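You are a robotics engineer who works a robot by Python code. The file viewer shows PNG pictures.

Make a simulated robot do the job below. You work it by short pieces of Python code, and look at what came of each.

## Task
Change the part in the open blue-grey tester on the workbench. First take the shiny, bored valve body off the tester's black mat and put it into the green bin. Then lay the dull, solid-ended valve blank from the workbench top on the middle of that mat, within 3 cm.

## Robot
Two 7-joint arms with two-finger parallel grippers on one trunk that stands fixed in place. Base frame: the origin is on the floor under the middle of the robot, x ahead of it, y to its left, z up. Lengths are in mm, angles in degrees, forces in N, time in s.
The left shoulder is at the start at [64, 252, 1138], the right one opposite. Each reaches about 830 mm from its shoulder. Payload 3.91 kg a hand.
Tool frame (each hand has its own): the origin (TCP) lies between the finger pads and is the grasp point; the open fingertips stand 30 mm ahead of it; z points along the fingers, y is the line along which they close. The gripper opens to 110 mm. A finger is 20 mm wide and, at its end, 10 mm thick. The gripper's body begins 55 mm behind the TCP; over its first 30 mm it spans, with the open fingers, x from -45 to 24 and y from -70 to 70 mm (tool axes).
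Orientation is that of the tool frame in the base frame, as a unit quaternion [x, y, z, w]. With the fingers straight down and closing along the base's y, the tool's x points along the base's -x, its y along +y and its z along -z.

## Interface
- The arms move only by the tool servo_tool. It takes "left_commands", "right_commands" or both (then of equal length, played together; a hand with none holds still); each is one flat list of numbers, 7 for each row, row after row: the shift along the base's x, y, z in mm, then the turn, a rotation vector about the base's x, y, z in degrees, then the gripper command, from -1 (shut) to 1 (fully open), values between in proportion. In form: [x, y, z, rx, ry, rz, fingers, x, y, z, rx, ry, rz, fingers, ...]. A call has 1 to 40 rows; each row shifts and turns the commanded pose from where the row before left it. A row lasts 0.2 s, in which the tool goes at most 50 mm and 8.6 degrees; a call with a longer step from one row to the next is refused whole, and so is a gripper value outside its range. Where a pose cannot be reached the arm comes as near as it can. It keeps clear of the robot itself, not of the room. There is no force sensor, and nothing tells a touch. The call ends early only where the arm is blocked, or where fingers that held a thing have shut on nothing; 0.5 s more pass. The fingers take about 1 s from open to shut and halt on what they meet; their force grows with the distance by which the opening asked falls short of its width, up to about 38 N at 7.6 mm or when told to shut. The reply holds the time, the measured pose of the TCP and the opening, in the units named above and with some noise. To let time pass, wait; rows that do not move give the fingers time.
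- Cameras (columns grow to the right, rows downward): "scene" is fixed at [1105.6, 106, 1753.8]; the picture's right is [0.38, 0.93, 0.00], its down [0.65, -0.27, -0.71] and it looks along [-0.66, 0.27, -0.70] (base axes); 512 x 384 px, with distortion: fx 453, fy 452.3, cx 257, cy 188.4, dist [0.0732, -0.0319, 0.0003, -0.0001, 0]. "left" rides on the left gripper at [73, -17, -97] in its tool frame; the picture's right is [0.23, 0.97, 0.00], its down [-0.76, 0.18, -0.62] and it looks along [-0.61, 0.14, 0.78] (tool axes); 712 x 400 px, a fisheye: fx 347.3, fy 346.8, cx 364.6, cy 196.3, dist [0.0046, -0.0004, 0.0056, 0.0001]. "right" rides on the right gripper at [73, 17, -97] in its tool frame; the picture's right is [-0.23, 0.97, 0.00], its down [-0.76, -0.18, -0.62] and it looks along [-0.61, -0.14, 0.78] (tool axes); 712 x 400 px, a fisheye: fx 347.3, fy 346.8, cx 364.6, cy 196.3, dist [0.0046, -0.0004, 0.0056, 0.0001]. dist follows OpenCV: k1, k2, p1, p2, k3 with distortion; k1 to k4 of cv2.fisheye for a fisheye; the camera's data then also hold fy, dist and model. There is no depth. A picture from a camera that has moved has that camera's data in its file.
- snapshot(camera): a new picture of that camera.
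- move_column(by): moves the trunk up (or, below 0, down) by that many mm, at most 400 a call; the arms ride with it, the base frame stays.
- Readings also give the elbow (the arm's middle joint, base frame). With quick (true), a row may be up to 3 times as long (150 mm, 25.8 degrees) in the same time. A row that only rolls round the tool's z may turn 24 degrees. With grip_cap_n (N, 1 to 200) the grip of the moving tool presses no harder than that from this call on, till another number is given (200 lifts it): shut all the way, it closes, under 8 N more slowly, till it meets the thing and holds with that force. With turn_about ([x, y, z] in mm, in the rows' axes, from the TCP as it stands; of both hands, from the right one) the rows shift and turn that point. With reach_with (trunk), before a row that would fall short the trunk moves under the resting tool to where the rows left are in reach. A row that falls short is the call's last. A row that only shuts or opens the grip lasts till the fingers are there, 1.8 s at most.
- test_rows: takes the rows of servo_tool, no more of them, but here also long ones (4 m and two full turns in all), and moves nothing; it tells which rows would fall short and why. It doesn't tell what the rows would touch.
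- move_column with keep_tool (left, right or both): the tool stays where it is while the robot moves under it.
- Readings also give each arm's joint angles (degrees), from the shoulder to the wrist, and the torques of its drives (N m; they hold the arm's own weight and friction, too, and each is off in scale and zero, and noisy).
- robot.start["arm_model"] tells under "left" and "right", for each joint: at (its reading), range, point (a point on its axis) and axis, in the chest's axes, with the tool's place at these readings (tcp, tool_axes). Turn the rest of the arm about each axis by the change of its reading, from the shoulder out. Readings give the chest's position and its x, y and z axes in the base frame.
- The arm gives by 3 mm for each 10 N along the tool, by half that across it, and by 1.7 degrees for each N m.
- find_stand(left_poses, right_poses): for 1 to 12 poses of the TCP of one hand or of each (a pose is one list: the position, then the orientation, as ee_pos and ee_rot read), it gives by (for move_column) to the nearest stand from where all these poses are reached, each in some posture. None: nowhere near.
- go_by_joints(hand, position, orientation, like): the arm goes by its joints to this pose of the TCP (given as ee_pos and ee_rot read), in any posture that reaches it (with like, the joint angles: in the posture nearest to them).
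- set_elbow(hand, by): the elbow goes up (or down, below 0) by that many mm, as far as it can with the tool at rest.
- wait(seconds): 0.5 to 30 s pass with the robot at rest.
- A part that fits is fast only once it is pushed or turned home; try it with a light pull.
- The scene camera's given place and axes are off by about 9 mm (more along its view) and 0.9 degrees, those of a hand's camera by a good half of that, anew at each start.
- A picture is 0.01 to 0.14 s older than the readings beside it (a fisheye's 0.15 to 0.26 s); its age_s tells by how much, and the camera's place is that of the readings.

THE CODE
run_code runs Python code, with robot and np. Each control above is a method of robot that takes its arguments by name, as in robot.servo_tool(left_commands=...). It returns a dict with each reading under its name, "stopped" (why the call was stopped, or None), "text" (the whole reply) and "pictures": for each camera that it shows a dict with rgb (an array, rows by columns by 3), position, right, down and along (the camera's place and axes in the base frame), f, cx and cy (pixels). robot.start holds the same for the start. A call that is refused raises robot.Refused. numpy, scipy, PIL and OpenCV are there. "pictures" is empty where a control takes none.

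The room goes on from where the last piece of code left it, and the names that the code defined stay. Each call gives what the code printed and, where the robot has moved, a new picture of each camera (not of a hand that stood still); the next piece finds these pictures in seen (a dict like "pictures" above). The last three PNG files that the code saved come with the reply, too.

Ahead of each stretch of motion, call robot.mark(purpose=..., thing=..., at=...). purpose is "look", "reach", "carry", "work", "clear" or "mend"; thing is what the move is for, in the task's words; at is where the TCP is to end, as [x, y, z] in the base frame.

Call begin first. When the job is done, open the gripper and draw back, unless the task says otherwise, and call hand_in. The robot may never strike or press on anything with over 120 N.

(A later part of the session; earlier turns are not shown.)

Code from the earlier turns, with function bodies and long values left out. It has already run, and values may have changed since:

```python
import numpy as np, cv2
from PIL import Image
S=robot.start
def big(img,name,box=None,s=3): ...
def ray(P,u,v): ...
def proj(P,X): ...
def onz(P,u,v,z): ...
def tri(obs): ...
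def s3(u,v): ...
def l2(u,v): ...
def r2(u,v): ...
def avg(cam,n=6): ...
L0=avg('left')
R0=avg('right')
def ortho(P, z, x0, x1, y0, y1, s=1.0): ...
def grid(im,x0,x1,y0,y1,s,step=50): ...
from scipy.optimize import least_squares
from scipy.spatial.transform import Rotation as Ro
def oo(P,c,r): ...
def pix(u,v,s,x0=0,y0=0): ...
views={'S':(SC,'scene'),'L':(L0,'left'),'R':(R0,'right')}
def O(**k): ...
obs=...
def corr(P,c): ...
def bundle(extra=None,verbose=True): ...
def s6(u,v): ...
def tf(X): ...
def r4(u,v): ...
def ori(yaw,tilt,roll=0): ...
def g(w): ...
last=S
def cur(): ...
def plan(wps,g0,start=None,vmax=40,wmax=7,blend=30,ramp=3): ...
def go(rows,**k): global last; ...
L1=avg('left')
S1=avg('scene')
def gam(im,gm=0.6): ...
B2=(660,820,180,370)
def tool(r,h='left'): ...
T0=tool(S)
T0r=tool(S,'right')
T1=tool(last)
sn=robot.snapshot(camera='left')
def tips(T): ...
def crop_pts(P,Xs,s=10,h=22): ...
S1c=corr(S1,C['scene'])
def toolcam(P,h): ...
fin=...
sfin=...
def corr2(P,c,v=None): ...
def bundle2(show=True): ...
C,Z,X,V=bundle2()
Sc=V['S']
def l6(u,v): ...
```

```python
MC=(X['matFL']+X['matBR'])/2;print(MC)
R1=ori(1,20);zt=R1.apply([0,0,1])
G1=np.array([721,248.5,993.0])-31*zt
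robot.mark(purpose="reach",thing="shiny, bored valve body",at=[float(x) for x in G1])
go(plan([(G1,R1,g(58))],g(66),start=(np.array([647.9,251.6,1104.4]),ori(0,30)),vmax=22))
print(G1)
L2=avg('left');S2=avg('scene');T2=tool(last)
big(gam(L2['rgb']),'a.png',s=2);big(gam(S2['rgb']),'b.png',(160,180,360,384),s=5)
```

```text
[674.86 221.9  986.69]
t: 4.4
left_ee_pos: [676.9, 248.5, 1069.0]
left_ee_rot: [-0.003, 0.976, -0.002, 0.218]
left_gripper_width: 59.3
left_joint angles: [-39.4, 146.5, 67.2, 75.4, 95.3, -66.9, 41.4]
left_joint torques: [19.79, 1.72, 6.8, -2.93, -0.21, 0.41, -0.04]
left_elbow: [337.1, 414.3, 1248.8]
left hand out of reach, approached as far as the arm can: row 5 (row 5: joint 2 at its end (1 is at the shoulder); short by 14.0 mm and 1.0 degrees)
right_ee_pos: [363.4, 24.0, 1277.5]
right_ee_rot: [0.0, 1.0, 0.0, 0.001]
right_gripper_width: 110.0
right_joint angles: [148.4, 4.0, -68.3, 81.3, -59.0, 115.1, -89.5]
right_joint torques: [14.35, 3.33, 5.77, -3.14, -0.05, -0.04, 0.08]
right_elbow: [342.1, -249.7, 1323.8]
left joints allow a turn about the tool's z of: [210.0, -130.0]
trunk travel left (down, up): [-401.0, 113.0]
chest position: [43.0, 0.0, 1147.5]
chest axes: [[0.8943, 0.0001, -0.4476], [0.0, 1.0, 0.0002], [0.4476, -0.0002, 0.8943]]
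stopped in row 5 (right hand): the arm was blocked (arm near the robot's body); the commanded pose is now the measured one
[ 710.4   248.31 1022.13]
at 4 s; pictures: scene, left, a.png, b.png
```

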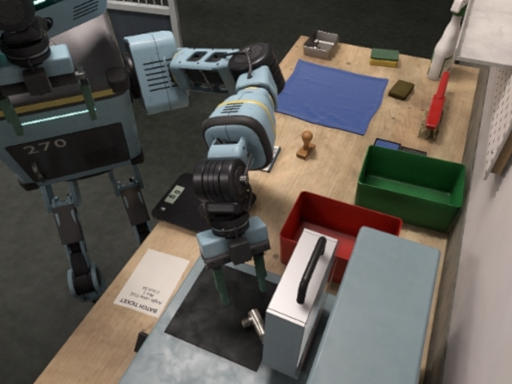

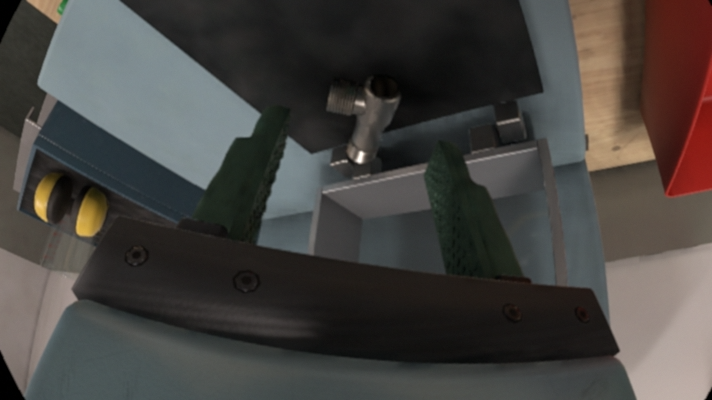

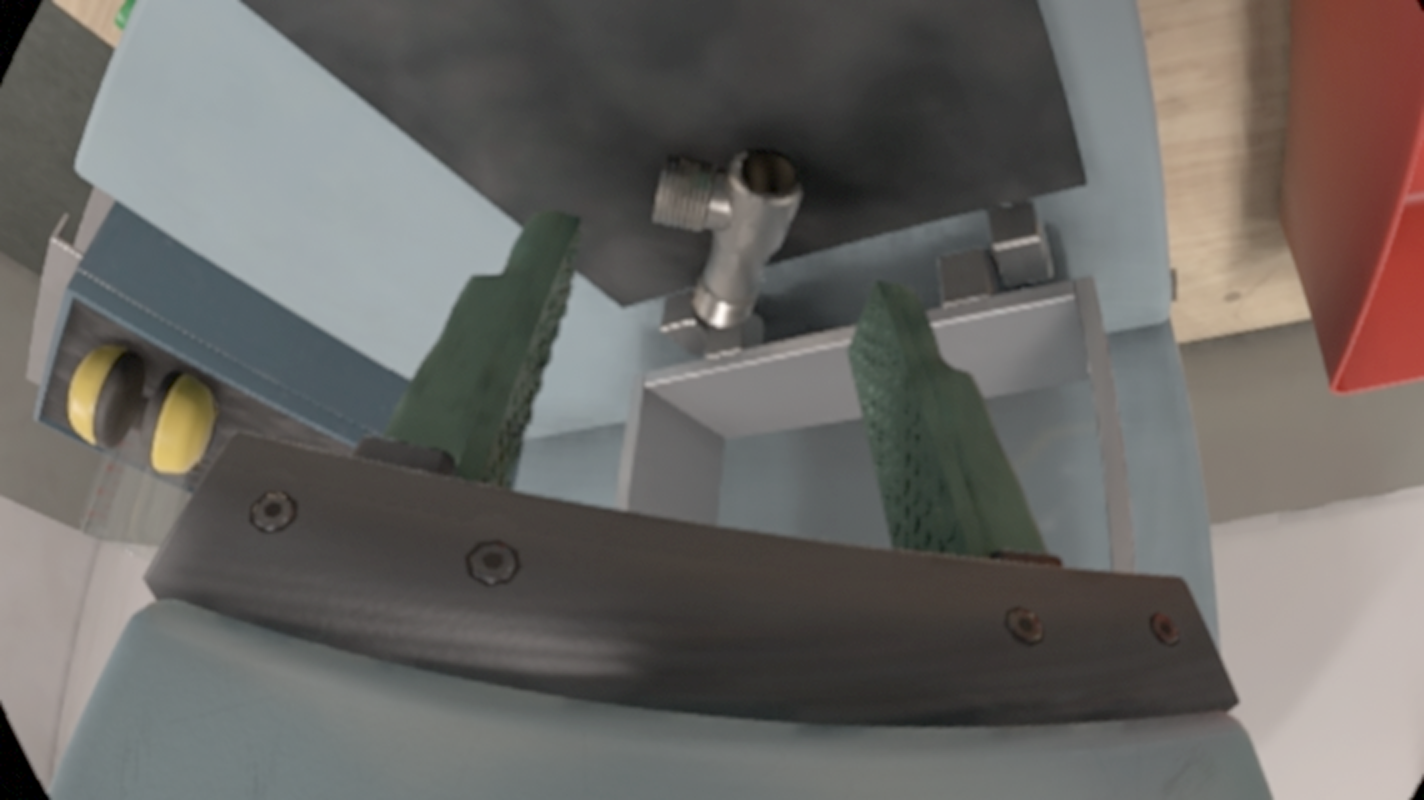

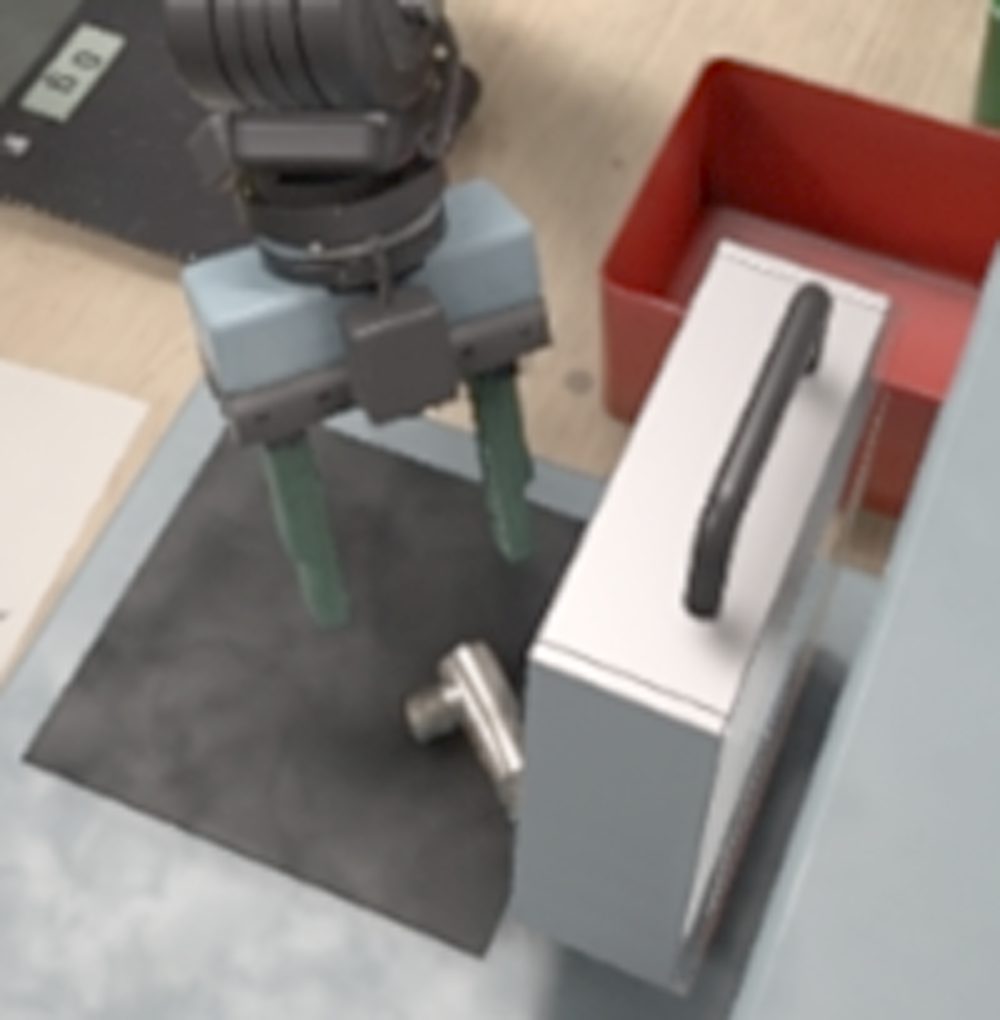

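```python
print(robot.test_rows(left_commands=plan([(G1,R1,g(58))],g(58),vmax=22))['text'])
AM=S['arm_model']['left'];q0=np.array(AM['at']);rng=np.array(AM['range'])
def fk(q,r=None):
    r=r or last;R=np.eye(3);t=np.zeros(3);pts=[]
    for i in range(7):
        p=np.array(AM['point'][i]);a=np.array(AM['axis'][i]);a/=np.linalg.norm(a);pts.append(R@p+t)
        Ri=Ro.from_rotvec(a*np.radians(q[i]-q0[i])).as_matrix();t=R@(p-Ri@p)+t;R=R@Ri
    A=np.array(r['chest axes']).T;c=np.array(r['chest position'])
    return c+A@(R@AM['tcp']+t),Ro.from_matrix(A@R@np.array(AM['tool_axes']).T),np.array([c+A@p for p in pts])
q=np.array(last['left_joint angles']);p,R,pp=fk(q);print(p,R.as_quat(),pp[3])
def ik(p,R,qi,ez=None,r=None):
    def f(q):
        a,b,c=fk(q,r);e=list(a-p)+list(np.degrees((b*R.inv()).as_rotvec())*3)+list((q-qi)*0.003)
        if ez is not None:e.append(c[3,2]-ez)
        return e
    s=least_squares(f,qi);return s.x,s.cost
for name,(pt,Rt) in dict(now=cur(),grasp=(G1,R1)).items():
    print(name)
    for ezs in((1240,1260,1280,1300,1320),(1220,1200,1180,1160,1140,1120)):
        qi=q.copy()
        for ez in ezs:
            qi,c=ik(pt,Rt,qi,ez);print(ez,qi.round(),round(c,2),fk(qi)[2][3].round())
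```

```text
left hand would fall short: row 3, 4, 5 (row 3: joint 2 at its end (1 is at the shoulder); short by 19.0 mm and 2.0 degrees; another posture of the arm reaches the last pose; with reach_with the robot looks for a place from which the rows are in reach)
[ 675.65  248.1  1068.9 ] [-0.    0.98 -0.    0.22] [ 333.1   412.55 1247.21]
now
1240 [-41. 146.  70.  75.  93. -69.  41.] 0.0 [ 335.  414. 1240.]
1260 [-36. 148.  62.  75.  99. -64.  41.] 0.0 [ 331.  406. 1260.]
1280 [-32. 150.  53.  75. 106. -59.  39.] 0.0 [ 327.  396. 1280.]
1300 [-28. 154.  44.  75. 114. -54.  37.] 0.0 [ 323.  381. 1300.]
1320 [-24. 158.  35.  75. 124. -49.  34.] 0.0 [ 320.  361. 1320.]
1220 [-46. 145.  79.  75.  88. -73.  41.] 0.0 [ 339.  418. 1220.]
1200 [-51. 145.  87.  75.  83. -77.  41.] 0.0 [ 343.  421. 1200.]
1180 [-56. 145.  95.  75.  78. -82.  40.] 0.0 [ 347.  420. 1180.]
1160 [-61. 145. 104.  75.  72. -86.  39.] 0.0 [ 350.  417. 1160.]
1140 [-65. 147. 112.  75.  67. -90.  37.] 0.0 [ 354.  412. 1140.]
1120 [-70. 149. 121.  75.  61. -94.  35.] 0.0 [ 358.  404. 1120.]
grasp
1240 [-42. 157.  55.  59. 111. -62.  31.] 0.0 [ 361.  359. 1240.]
1260 [-37. 160.  43.  59. 122. -57.  28.] 0.0 [ 358.  344. 1260.]
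1280 [-33. 166.  30.  59. 138. -52.  22.] 0.0 [ 356.  319. 1280.]
1300 [-29. 179.   4.  59. 174. -46.   5.] 0.01 [ 353.  258. 1300.]
1320 [-27. 180.   0.  64. 179. -41.   2.] 62.17 [ 346.  250. 1313.]
1220 [-46. 155.  65.  59. 102. -67.  32.] 0.0 [ 363.  370. 1220.]
1200 [-51. 153.  76.  59.  93. -72.  33.] 0.0 [ 365.  376. 1200.]
1180 [-55. 152.  86.  59.  86. -76.  33.] 0.0 [ 367.  379. 1180.]
1160 [-60. 153.  96.  59.  78. -81.  32.] 0.0 [ 369.  379. 1160.]
1140 [-65. 153. 106.  59.  71. -85.  31.] 0.0 [ 371.  376. 1140.]
1120 [-69. 155. 116.  59.  63. -90.  29.] 0.0 [ 373.  369. 1120.]
at 4 s; pictures: scene
```

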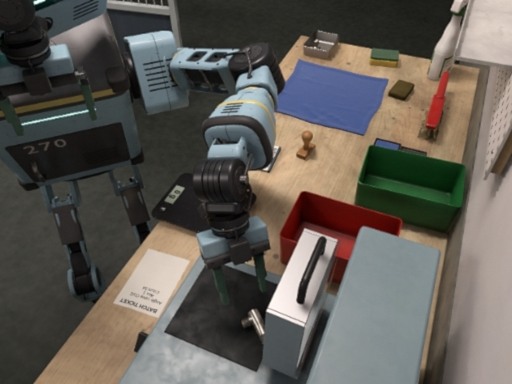

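```python
def graspA(t,roll=0):
    R=ori(1,t,roll);th=np.radians(t);z=986.7+2.5+10*np.sin(th)
    x=716.5+(997.2-z)*np.tan(th)+3.5
    return np.array([x,248.5,z])-31*R.apply([0,0,1]),R
for t,roll in((28,0),(31,0),(34,0),(37,0),(40,0),(28,4),(31,4),(34,4)):
    p,R=graspA(t,roll);out=[]
    for ez in(1240,1210,1180):
        qi,c=ik(p,R,q,ez);out.append((ez,round(qi[0]),round(qi[1],1)))
    print(t,roll,p,out,robot.test_rows(left_commands=plan([(p,R,g(58))],g(58),vmax=22))['text'][:110])
```

```text
28 0 [ 707.21  248.25 1021.27] [(1240, -41, np.float64(151.5)), (1210, -48, np.float64(148.7)), (1180, -55, np.float64(147.3))] every row is in reach
31 0 [ 705.75  248.22 1020.92] [(1240, -41, np.float64(149.9)), (1210, -47, np.float64(147.1)), (1180, -55, np.float64(145.6))] every row is in reach
34 0 [ 704.29  248.2  1020.49] [(1240, -40, np.float64(148.5)), (1210, -47, np.float64(145.6)), (1180, -54, np.float64(144.1))] every row is in reach
37 0 [ 702.84  248.17 1019.98] [(1240, -40, np.float64(147.2)), (1210, -47, np.float64(144.3)), (1180, -54, np.float64(142.7))] every row is in reach
40 0 [ 701.4   248.15 1019.38] [(1240, -40, np.float64(146.1)), (1210, -47, np.float64(143.2)), (1180, -54, np.float64(141.5))] every row is in reach
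28 4 [ 707.24  246.34 1021.2 ] [(1240, -41, np.float64(152.9)), (1210, -48, np.float64(150.1)), (1180, -55, np.float64(148.8))] left hand would fall short: row 4 (row 4: joint 2 at its end (1 is at the shoulder); short by 10.0 mm and 1.0 
31 4 [ 705.78  246.37 1020.86] [(1240, -41, np.float64(151.3)), (1210, -48, np.float64(148.5)), (1180, -55, np.float64(147.1))] every row is in reach
34 4 [ 704.32  246.4  1020.43] [(1240, -41, np.float64(149.8)), (1210, -47, np.float64(147.0)), (1180, -54, np.float64(145.5))] every row is in reach
at 4 s; pictures: scene
```

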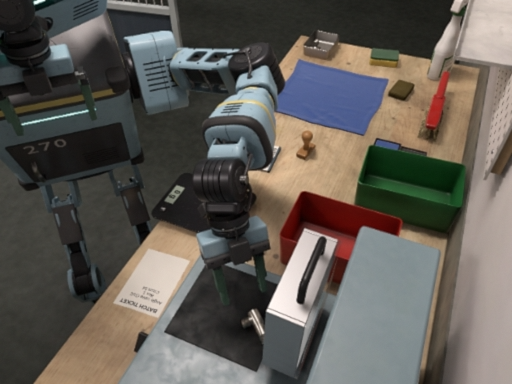

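```python
L2c=corr2(L2,C['left']);print('bore',onz(L2c,*pix(768,174,2),997.2),'matBR',onz(L2c,*pix(624,307,2),986.7))
G1,R1=graspA(34)
def tgo(rows,**k):
    t=robot.test_rows(left_commands=rows)['text']
    if t.strip()!='every row is in reach':print('NOT MOVED:',t);return None
    return go(rows,**k)
robot.mark(purpose="reach",thing="shiny, bored valve body",at=[float(x) for x in G1])
tgo(plan([(G1,R1,g(58))],g(58),vmax=16))
print(G1)
L3=avg('left');S3=avg('scene');T3=tool(last)
def tcp_from_cam(P):
    M=np.stack([P['right'],P['down'],P['along']],1);Q=toolcam(P,'left');N=np.stack([Q['right'],Q['down'],Q['along']],1)
    R=Ro.from_matrix(M@np.linalg.inv(N));return P['position']-R.apply(Q['position']),R
print(tcp_from_cam(L3)[0])
big(gam(L3['rgb']),'a.png',s=2);big(gam(S3['rgb']),'b.png',(160,180,360,384),s=5)
```

```text
bore [697.12 257.71 997.2 ] matBR [791.4  226.85 986.7 ]
t: 6.0
left_ee_pos: [703.9, 248.2, 1018.9]
left_ee_rot: [-0.01, 0.956, 0.002, 0.292]
left_gripper_width: 59.3
left_joint angles: [-43.5, 146.5, 63.2, 77.8, 83.8, -54.4, 50.2]
left_joint torques: [19.58, 2.14, 5.89, -2.3, -0.24, 0.44, 0.02]
left_elbow: [341.3, 413.9, 1223.0]
right_ee_pos: [364.1, 24.2, 1278.3]
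right_ee_rot: [0.0, 1.0, 0.0, 0.0]
right_gripper_width: 110.0
right_joint angles: [148.4, 4.0, -68.3, 81.2, -59.1, 115.1, -89.5]
right_joint torques: [13.3, 2.51, 6.25, -2.55, -0.04, -0.08, 0.02]
right_elbow: [340.5, -247.8, 1324.7]
left joints allow a turn about the tool's z of: [220.0, -120.0]
trunk travel left (down, up): [-401.0, 113.0]
chest position: [43.4, 0.2, 1147.5]
chest axes: [[0.8941, 0.0001, -0.4479], [0.0, 1.0, 0.0001], [0.4479, -0.0001, 0.8941]]
[ 704.29  248.2  1020.49]
[ 703.43  248.86 1019.88]
at 6 s; pictures: scene, left, a.png, b.png
```

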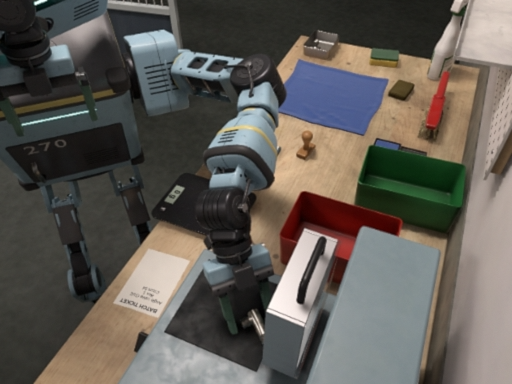

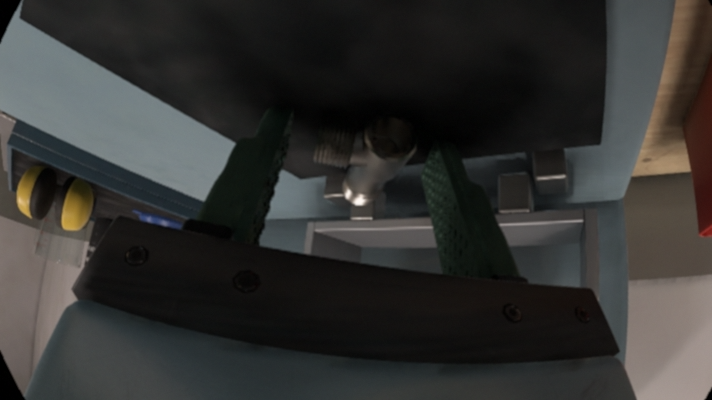

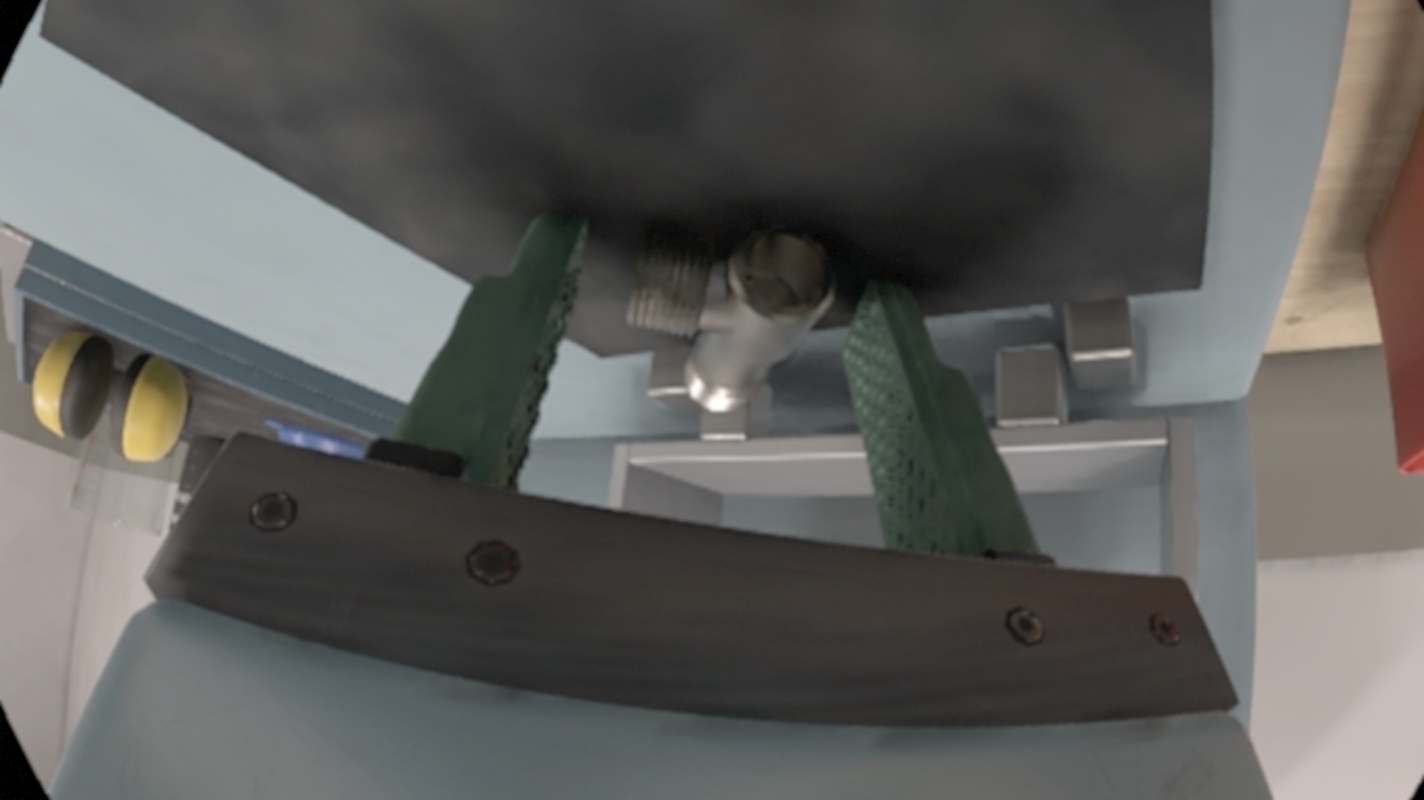

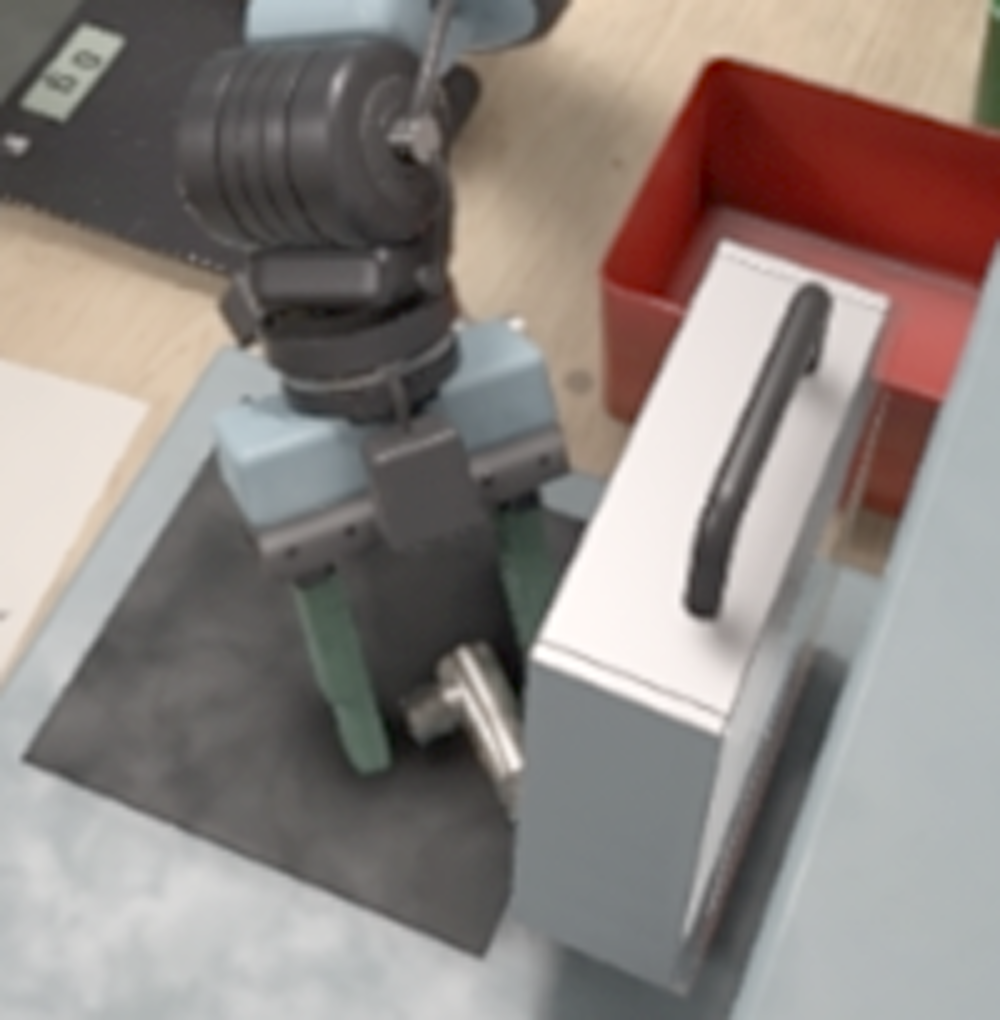

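```python
views['L3']=(L3,'left');views['L2']=(L2,'left')
obs['matBR'][1].update(L2=pix(624,307,2),L3=pix(601,357,2))
obs['matBL']=('m',dict(L1=pix(1310,243,6,290,30),L2=pix(1086,184,2),L3=pix(1201,288,2)))
obs['k7'][1].update(L2=pix(1233,297,2),L3=pix(1296,320,2))
obs['bore']=(None,dict(L1=pix(487,230,6,290,30),L2=pix(767,176,2),L3=pix(781,273,2)))
obs['lidin']=(None,dict(L1=pix(1268,532,6,290,30),L2=pix(1075,297,2),L3=pix(1167,442,2)))
obs['lidin2']=(None,dict(L1=pix(197,755,6,290,30),L2=pix(644,384,2),L3=pix(629,461,2)))
C,Z,X,V=bundle2(False);Sc=V['S']
for k in('bore','matBR','matBL','matFL','matFR','lidin','lidin2'):print(k,X[k])
print('port in tool frame',R1.inv().apply(X['bore']+[15,-28,0]-np.array([703.6,248.6,1019.5])))
```

```text
cost 28.20051626369763 109
{'scene': array([ 3.12, -1.36, 14.79, -0.45, -0.61, -0.01,  0.37, -0.16, -1.92]), 'left': array([ 0.6 ,  0.56,  0.38, -0.1 ,  0.3 ,  0.01,  0.2 , -1.26, -1.2 ]), 'right': array([-1.29,  2.08, -7.83, -0.05, -0.08, -0.19, -0.15,  0.15, -0.02])}
{'L': array([ 0.73,  0.3 , -0.21, -0.04,  0.15, -0.01]), 'R': array([ 0.21, -0.1 , -0.08,  0.01,  0.  ,  0.02]), 'L1': array([ 0.26, -0.62,  0.3 ,  0.06, -0.05,  0.04]), 'L3': array([-0.09, -0.84, -0.29,  0.12,  0.03,  0.13]), 'L2': array([-0.93,  1.83,  0.18, -0.18, -0.07, -0.13])}
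[ 0.19  0.98  0.76 -0.28]
{'b': np.float64(899.4163408079921), 'm': np.float64(986.5557199233795), 'r': np.float64(997.533043799378)}
[1.79 1.46 1.63]
bore [702.33 257.43 996.63]
matBR [797.57 225.65 986.74]
matBL [678.87 346.26 986.44]
matFL [551.02 219.07 986.54]
matFR [670.02  98.97 986.52]
lidin [ 693.36  345.48 1017.65]
lidin2 [ 793.59  239.16 1019.07]
port in tool frame [  1.69 -19.41  26.44]
at 6 s; pictures: none, as the robot has not moved
```

```python
go([0,0,0,0,0,0,-1])
gc=np.array([onz(Sc,*pix(*p,3),Z['r']) for p in [(1108,433),(1400,494),(1385,626),(1070,547)]]);print(gc)
GC=gc.mean(0);ga=(gc[1]+gc[2]-gc[0]-gc[3])/2;print(GC,np.linalg.norm(ga),np.linalg.norm(gc[0]+gc[1]-gc[2]-gc[3])/2);ga/=np.linalg.norm(ga);gyaw=np.degrees(np.arctan2(ga[1],ga[0]));print(gyaw)
RB=ori(gyaw,14);AB=GC+ga*0+[0,0,1085-GC[2]]
rowsB=plan([([672,248,1068],R1,-1),([615,265,1095],ori(5,32),-1),([530,450,1100],ori(25,24),-1),(AB,RB,-1)],-1)
print(len(rowsB)//7,robot.test_rows(left_commands=rowsB)['text'])
L4=avg('left',3);big(gam(L4['rgb']),'a.png',s=2)
```

```text
t: 6.7
left_ee_pos: [704.3, 247.9, 1018.9]
left_ee_rot: [-0.01, 0.956, 0.003, 0.293]
left_gripper_width: 35.8
left_joint angles: [-43.4, 146.6, 63.1, 77.7, 83.8, -54.4, 50.4]
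left_joint torques: [18.33, 1.07, 5.73, -2.94, -0.2, 0.16, -0.09]
left_elbow: [341.3, 413.9, 1223.0]
right_ee_pos: [364.3, 24.1, 1278.1]
right_ee_rot: [0.0, 1.0, 0.0, 0.0]
right_gripper_width: 110.0
right_joint angles: [148.4, 4.0, -68.3, 81.2, -59.0, 115.1, -89.5]
right_joint torques: [14.01, 2.66, 6.23, -2.53, -0.03, 0.01, 0.07]
right_elbow: [340.7, -249.9, 1322.6]
left joints allow a turn about the tool's z of: [220.0, -120.0]
trunk travel left (down, up): [-401.0, 113.0]
chest position: [45.1, -0.0, 1147.9]
chest axes: [[0.894, 0.0001, -0.4482], [0.0, 1.0, 0.0002], [0.4482, -0.0002, 0.894]]
[[372.64 701.49 997.53]
 [525.65 872.82 997.53]
 [635.99 768.9  997.53]
 [479.92 602.05 997.53]]
[503.55 736.31 997.53] 229.07103840563704 148.9212393919544
47.574729011551995
18 every row is in reach
at 7 s; pictures: scene, left, a.png
```

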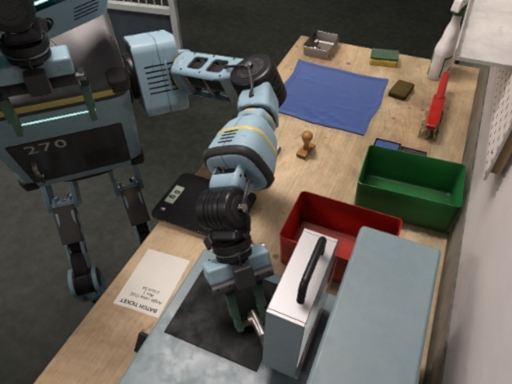

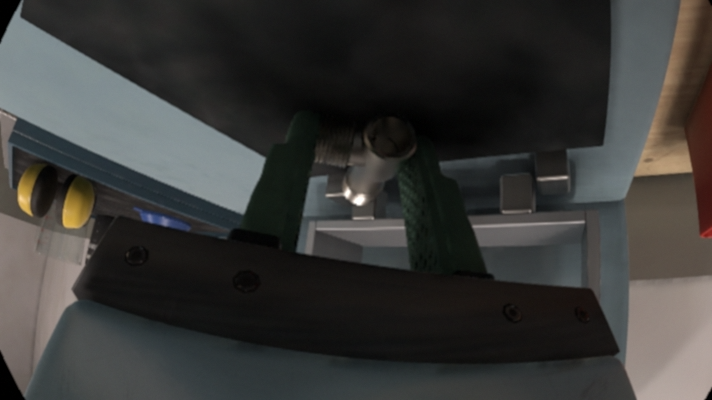

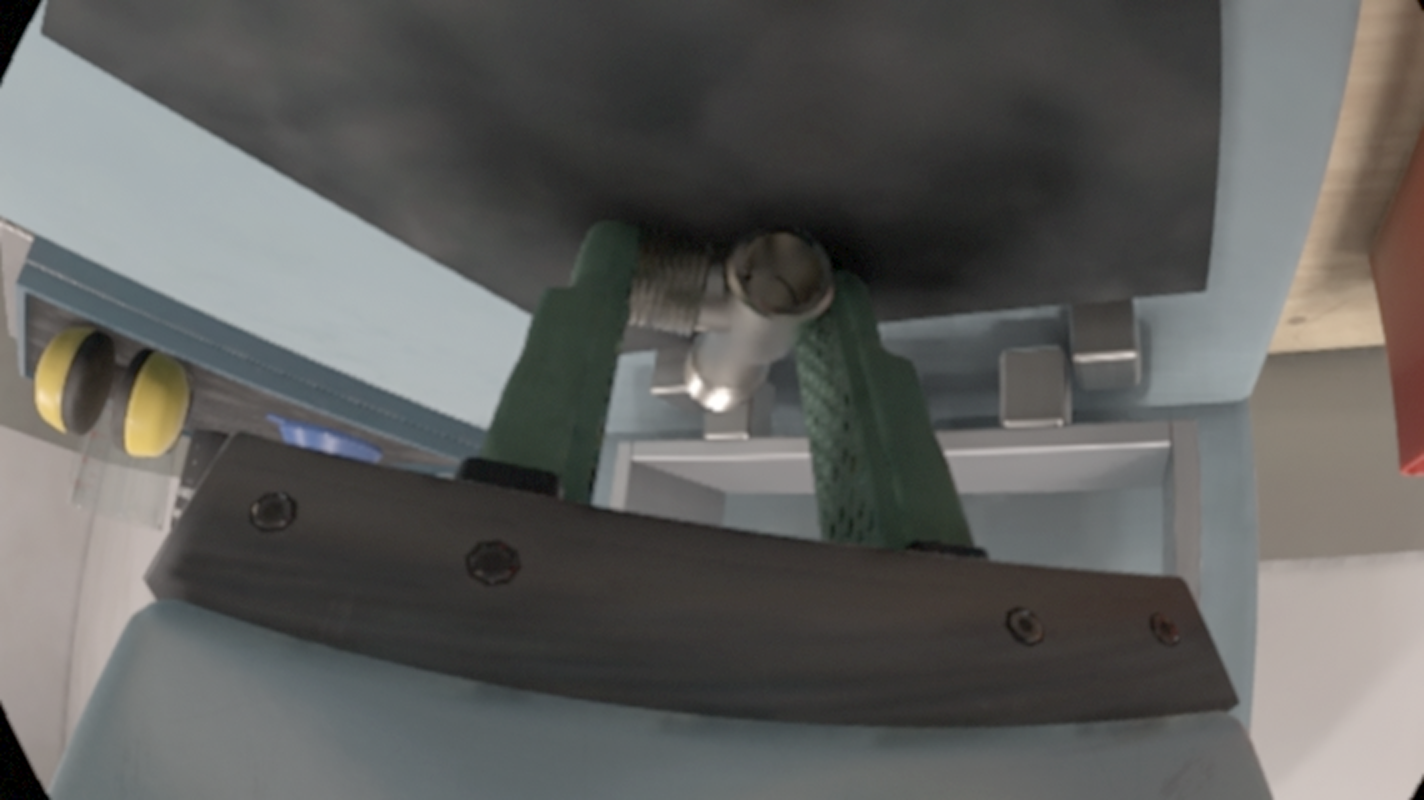

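```python
RA=ori(gyaw,24);AB=GC-ga*25+[0,0,1072-GC[2]]
rowsB=plan([([672,248,1068],R1,-1),([615,265,1095],ori(5,33),-1),([525,450,1095],ori(25,28),-1),(AB,RA,-1)],-1)
robot.mark(purpose="carry",thing="shiny, bored valve body to the green bin",at=[float(GC[0]+ga[0]*18),float(GC[1]+ga[1]*18),950.0])
tgo(rowsB)
L5=avg('left');S5=avg('scene');T5=tool(last);print(AB,tcp_from_cam(L5)[0])
big(gam(L5['rgb']),'a.png',s=2);big(gam(S5['rgb'],.8),'b.png',(280,0,512,260),s=4)
```

```text
t: 10.8
left_ee_pos: [488.4, 717.4, 1073.9]
left_ee_rot: [-0.392, 0.896, 0.082, 0.19]
left_gripper_width: 35.8
left_joint angles: [-19.6, 102.9, 53.8, 67.9, 81.9, -80.0, 35.8]
left_joint torques: [11.6, 13.3, 6.93, -0.02, -0.34, 0.36, -0.04]
left_elbow: [147.7, 572.0, 1192.4]
right_ee_pos: [365.4, 24.1, 1277.7]
right_ee_rot: [0.0, 1.0, 0.0, 0.0]
right_gripper_width: 110.0
right_joint angles: [148.4, 4.0, -68.3, 81.2, -59.1, 115.1, -89.5]
right_joint torques: [13.95, 2.59, 6.08, -2.46, 0.02, 0.03, 0.03]
right_elbow: [339.6, -247.1, 1321.0]
left joints allow a turn about the tool's z of: [200.0, -130.0]
trunk travel left (down, up): [-401.0, 113.0]
chest position: [45.4, 0.4, 1147.8]
chest axes: [[0.8938, 0.0, -0.4485], [0.0, 1.0, -0.0001], [0.4485, 0.0002, 0.8938]]
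[ 486.68  717.86 1072.  ] [ 487.2   717.8  1074.48]
at 11 s; pictures: scene, left, a.png, b.png
```

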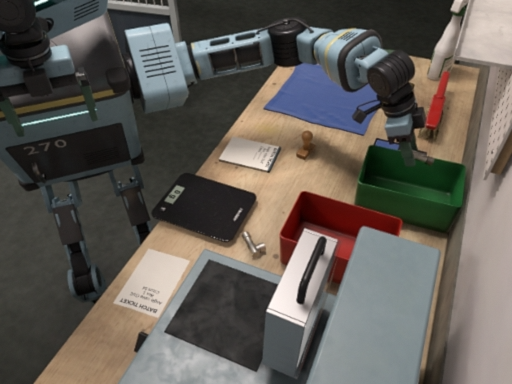

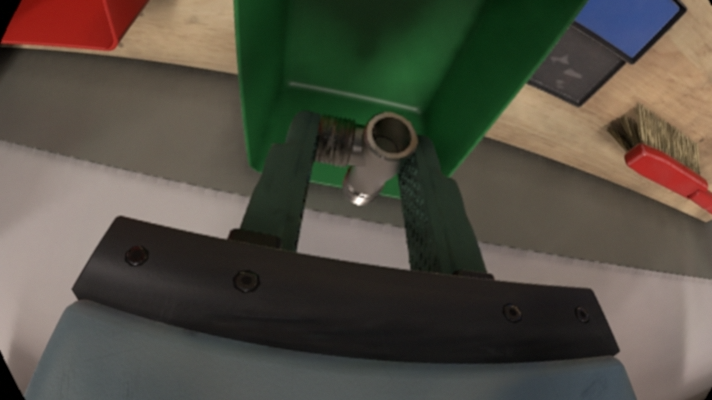

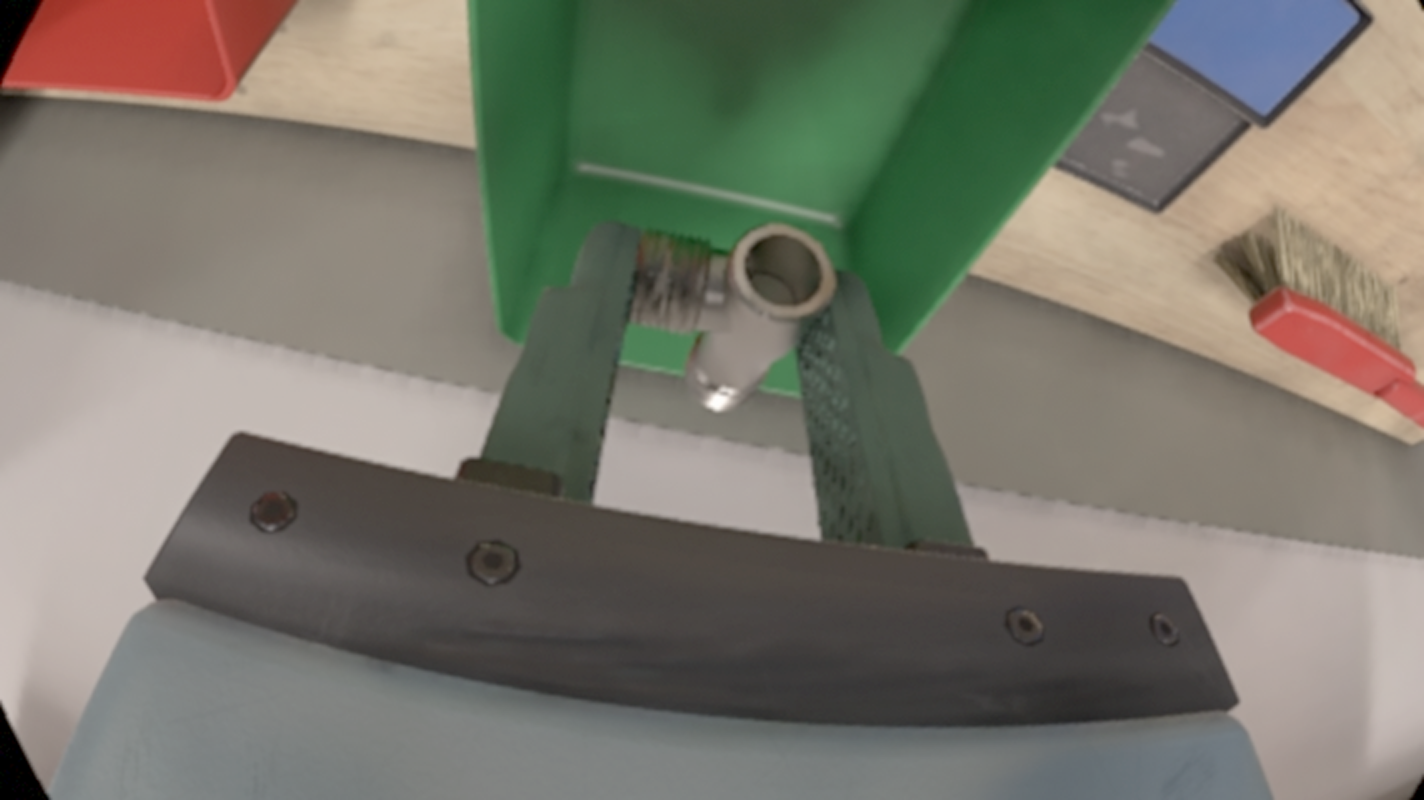

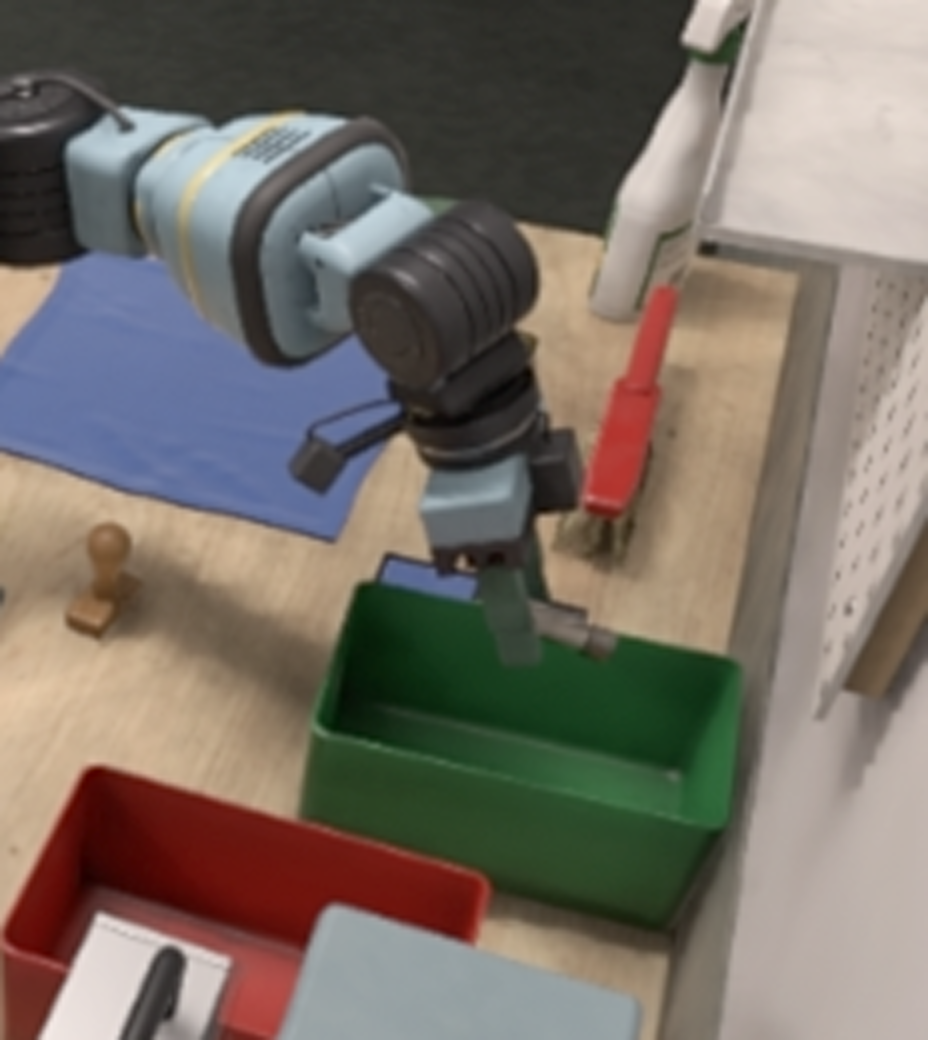

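```python
L5c=corr2(L5,C['left']);gb=np.cross([0,0,1],ga)
def bf(X):X=np.array(X);return np.stack([(X-GC)@ga,(X-GC)@gb,X[...,2]],-1)
for p in[(469,5),(478,150),(499,320),(1170,5),(1060,158),(905,348),(630,368),(790,398)]:print('rim',p,bf(onz(L5c,*pix(*p,2),997.5)))
for p in[(580,166),(838,220),(577,30),(950,20)]:print('floor',bf(onz(L5c,*pix(*p,2),904)))
print('tcp',bf(T5[0]))
# gripper body width from scene picture S2
S2c=corr2(S2,C['scene']);p2,R2=tcp_from_cam(L2)
for p in[(183,270),(222,398),(535,225),(540,300),(242,447),(551,342)]:
    o,d=ray(S2c,*pix(*p,5,160,180));o=R2.inv().apply(o-p2);d=R2.inv().apply(d)
    print(p,[(o+d*(xx-o[0])/d[0]).round() for xx in(-22,-12,20)])
p5,R5=tcp_from_cam(L5)
for p in[(290,463),(322,493),(345,463),(312,435)]:
    o,d=ray(Sc,*pix(*p,4,280,0));o=R5.inv().apply(o-p5);d=R5.inv().apply(d);print('cam',[(o+d*(yy-o[1])/d[1]).round() for yy in(-30,-17)])
```

```text
rim (469, 5) [-38.55 -70.41 997.5 ]
rim (478, 150) [ 10.07 -70.53 997.5 ]
rim (499, 320) [100.47 -69.81 997.5 ]
rim (1170, 5) [-87.65  79.14 997.5 ]
rim (1060, 158) [-35.26  80.35 997.5 ]
rim (905, 348) [ 66.51  80.05 997.5 ]
rim (630, 368) [119.58 -16.19 997.5 ]
rim (790, 398) [120.18  51.77 997.5 ]
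floor [106.12 -57.56 904.  ]
floor [106.33  67.7  904.  ]
floor [ 29.7  -63.17 904.  ]
floor [-14.6   70.45 904.  ]
tcp [ -24.18   -1.58 1073.9 ]
(183, 270) [array([ -22.,  -61., -123.]), array([ -12.,  -60., -118.]), array([  20.,  -56., -102.])]
(222, 398) [array([-22., -59., -75.]), array([-12., -57., -70.]), array([ 20., -53., -52.])]
(535, 225) [array([ -22.,   54., -101.]), array([-12.,  57., -95.]), array([ 20.,  67., -79.])]
(540, 300) [array([-22.,  51., -73.]), array([-12.,  54., -68.]), array([ 20.,  64., -50.])]
(242, 447) [array([-22., -56., -56.]), array([-12., -55., -50.]), array([ 20., -50., -31.])]
(551, 342) [array([-22.,  52., -57.]), array([-12.,  55., -51.]), array([ 20.,  65., -32.])]
cam [array([  91.,  -30., -119.]), array([  96.,  -17., -112.])]
cam [array([ 79., -30., -98.]), array([ 84., -17., -89.])]
cam [array([  62.,  -30., -114.]), array([  66.,  -17., -106.])]
cam [array([  74.,  -30., -135.]), array([  79.,  -17., -127.])]
at 11 s; pictures: none, as the robot has not moved
```

```python
PB=GC+ga*28+gb*3.5;PB[2]=948
robot.mark(purpose="carry",thing="shiny, bored valve body into the green bin",at=[float(x) for x in PB])
mid=GC+ga*18+gb*3.5;mid[2]=1000
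tgo(plan([(mid,RA,-1),(PB,RA,-1)],-1,start=((T5[0]+p5)/2,T5[1]),vmax=26))
L6=avg('left');S6=avg('scene');T6=tool(last);print(PB,tcp_from_cam(L6)[0])
big(gam(L6['rgb']),'a.png',s=2);big(gam(S6['rgb'],.8),'b.png',(280,0,512,260),s=4)
```

```text
t: 12.7
left_ee_pos: [520.2, 760.0, 945.7]
left_ee_rot: [-0.397, 0.893, 0.087, 0.192]
left_gripper_width: 35.8
left_joint angles: [-42.9, 110.8, 49.8, 50.2, 97.4, -57.2, 28.9]
left_joint torques: [14.19, 6.97, 5.12, -2.41, -0.28, 0.56, 0.04]
left_elbow: [200.7, 552.1, 1170.1]
right_ee_pos: [365.4, 24.1, 1277.7]
right_ee_rot: [0.0, 1.0, 0.0, 0.0]
right_gripper_width: 110.0
right_joint angles: [148.4, 4.0, -68.3, 81.2, -59.1, 115.1, -89.5]
right_joint torques: [13.86, 2.46, 6.02, -2.41, 0.07, -0.06, 0.05]
right_elbow: [339.6, -247.1, 1321.0]
left joints allow a turn about the tool's z of: [200.0, -140.0]
trunk travel left (down, up): [-401.0, 113.0]
chest position: [45.5, 0.4, 1147.8]
chest axes: [[0.8938, -0.0001, -0.4486], [0.0, 1.0, -0.0001], [0.4486, 0.0001, 0.8938]]
[519.86 759.34 948.  ] [518.21 759.34 947.08]
at 13 s; pictures: scene, left, a.png, b.png
```

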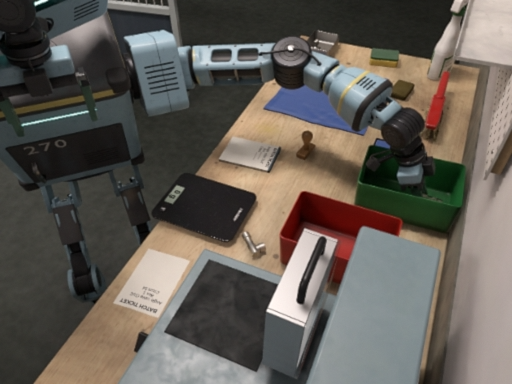

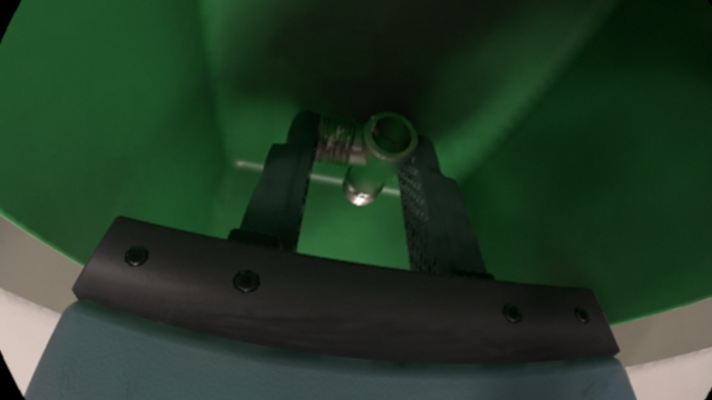

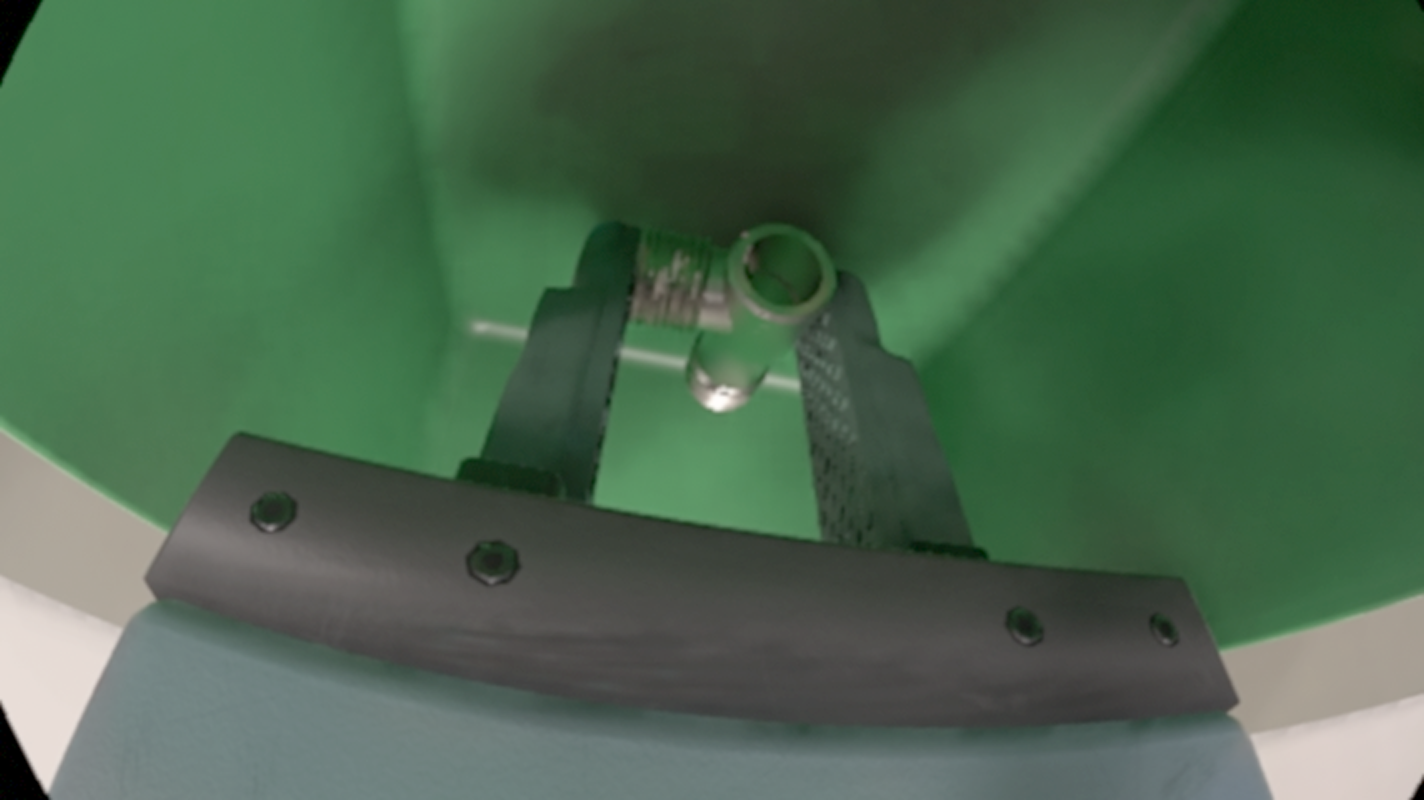

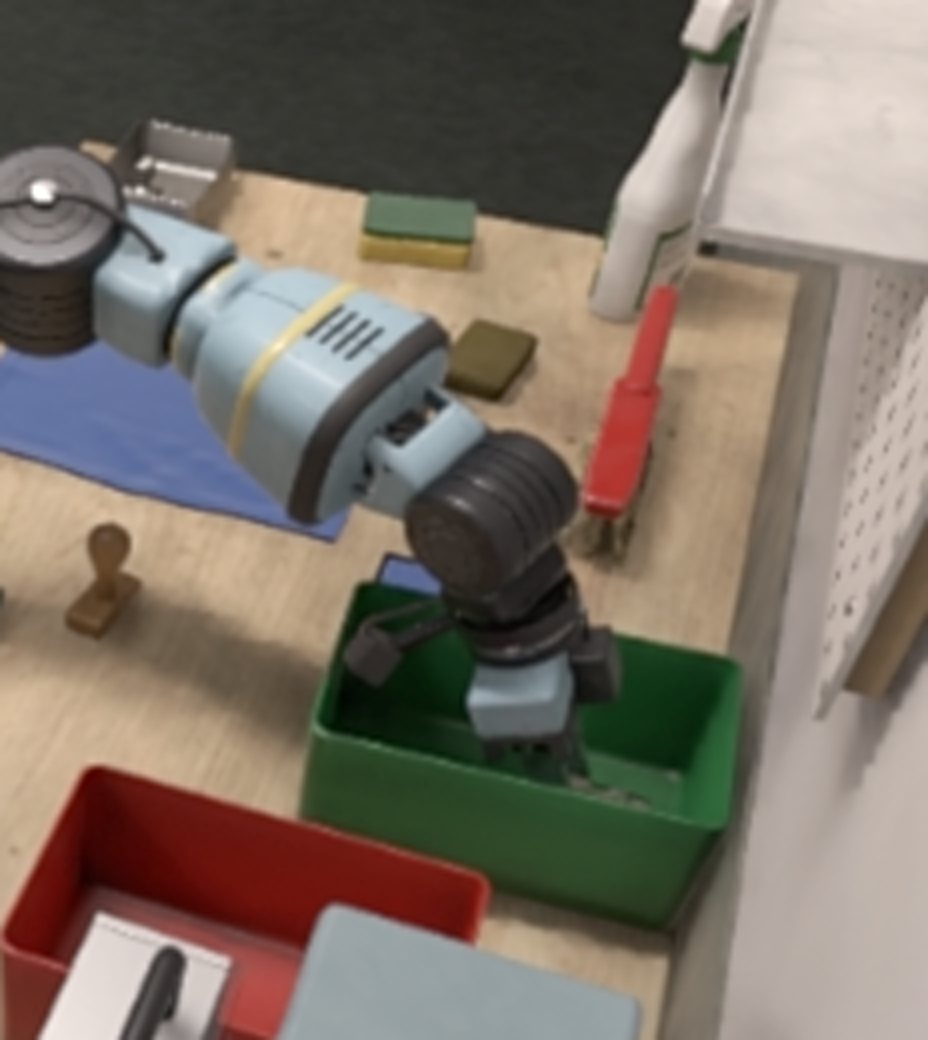

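```python
B3=(420,580,270,400)
Image.fromarray(np.hstack([grid(ortho(P,909.5,*B3,s=4),*B3,4,20) for P in(corr2(S6,C['scene']),V['L'],V['R'])])).save('a.png')
big(gam(S5['rgb'],.8),'b.png',(225,215,285,275),s=12)
qn=np.array([-43.4,146.6,63.1,77.7,83.8,-54.4,50.4])
for t,yaw in((20,0),(20,-25),(20,-45),(25,0),(25,-25),(25,-45),(30,0),(30,-25)):
    R=ori(yaw,t);p=np.array([672,224,993])-31*R.apply([0,0,1])
    print(t,yaw,[ik(p,R,qn,ez)[0].round() for ez in(1260,1220)])
```

```text
20 0 [array([-37., 151.,  55.,  77., 104., -61.,  43.]), array([-46., 148.,  71.,  77.,  93., -70.,  45.])]
20 -25 [array([-36., 150.,  53.,  75., 116., -56.,  10.]), array([-45., 145.,  70.,  75., 102., -65.,  13.])]
20 -45 [array([-36., 151.,  49.,  70., 129., -57., -20.]), array([-45., 146.,  68.,  70., 113., -65., -14.])]
25 0 [array([-36., 149.,  56.,  83.,  97., -57.,  50.]), array([-45., 145.,  71.,  83.,  87., -66.,  50.])]
25 -25 [array([-35., 146.,  53.,  81., 111., -50.,  13.]), array([-44., 142.,  69.,  81.,  99., -59.,  16.])]
25 -45 [array([-35., 147.,  49.,  74., 129., -51., -20.]), array([-44., 143.,  66.,  74., 114., -59., -14.])]
30 0 [array([-36., 147.,  55.,  88.,  89., -54.,  56.]), array([-45., 143.,  70.,  88.,  81., -63.,  55.])]
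30 -25 [array([-34., 144.,  51.,  86., 107., -44.,  17.]), array([-43., 139.,  67.,  86.,  96., -53.,  20.])]
at 13 s; pictures: a.png, b.png
```

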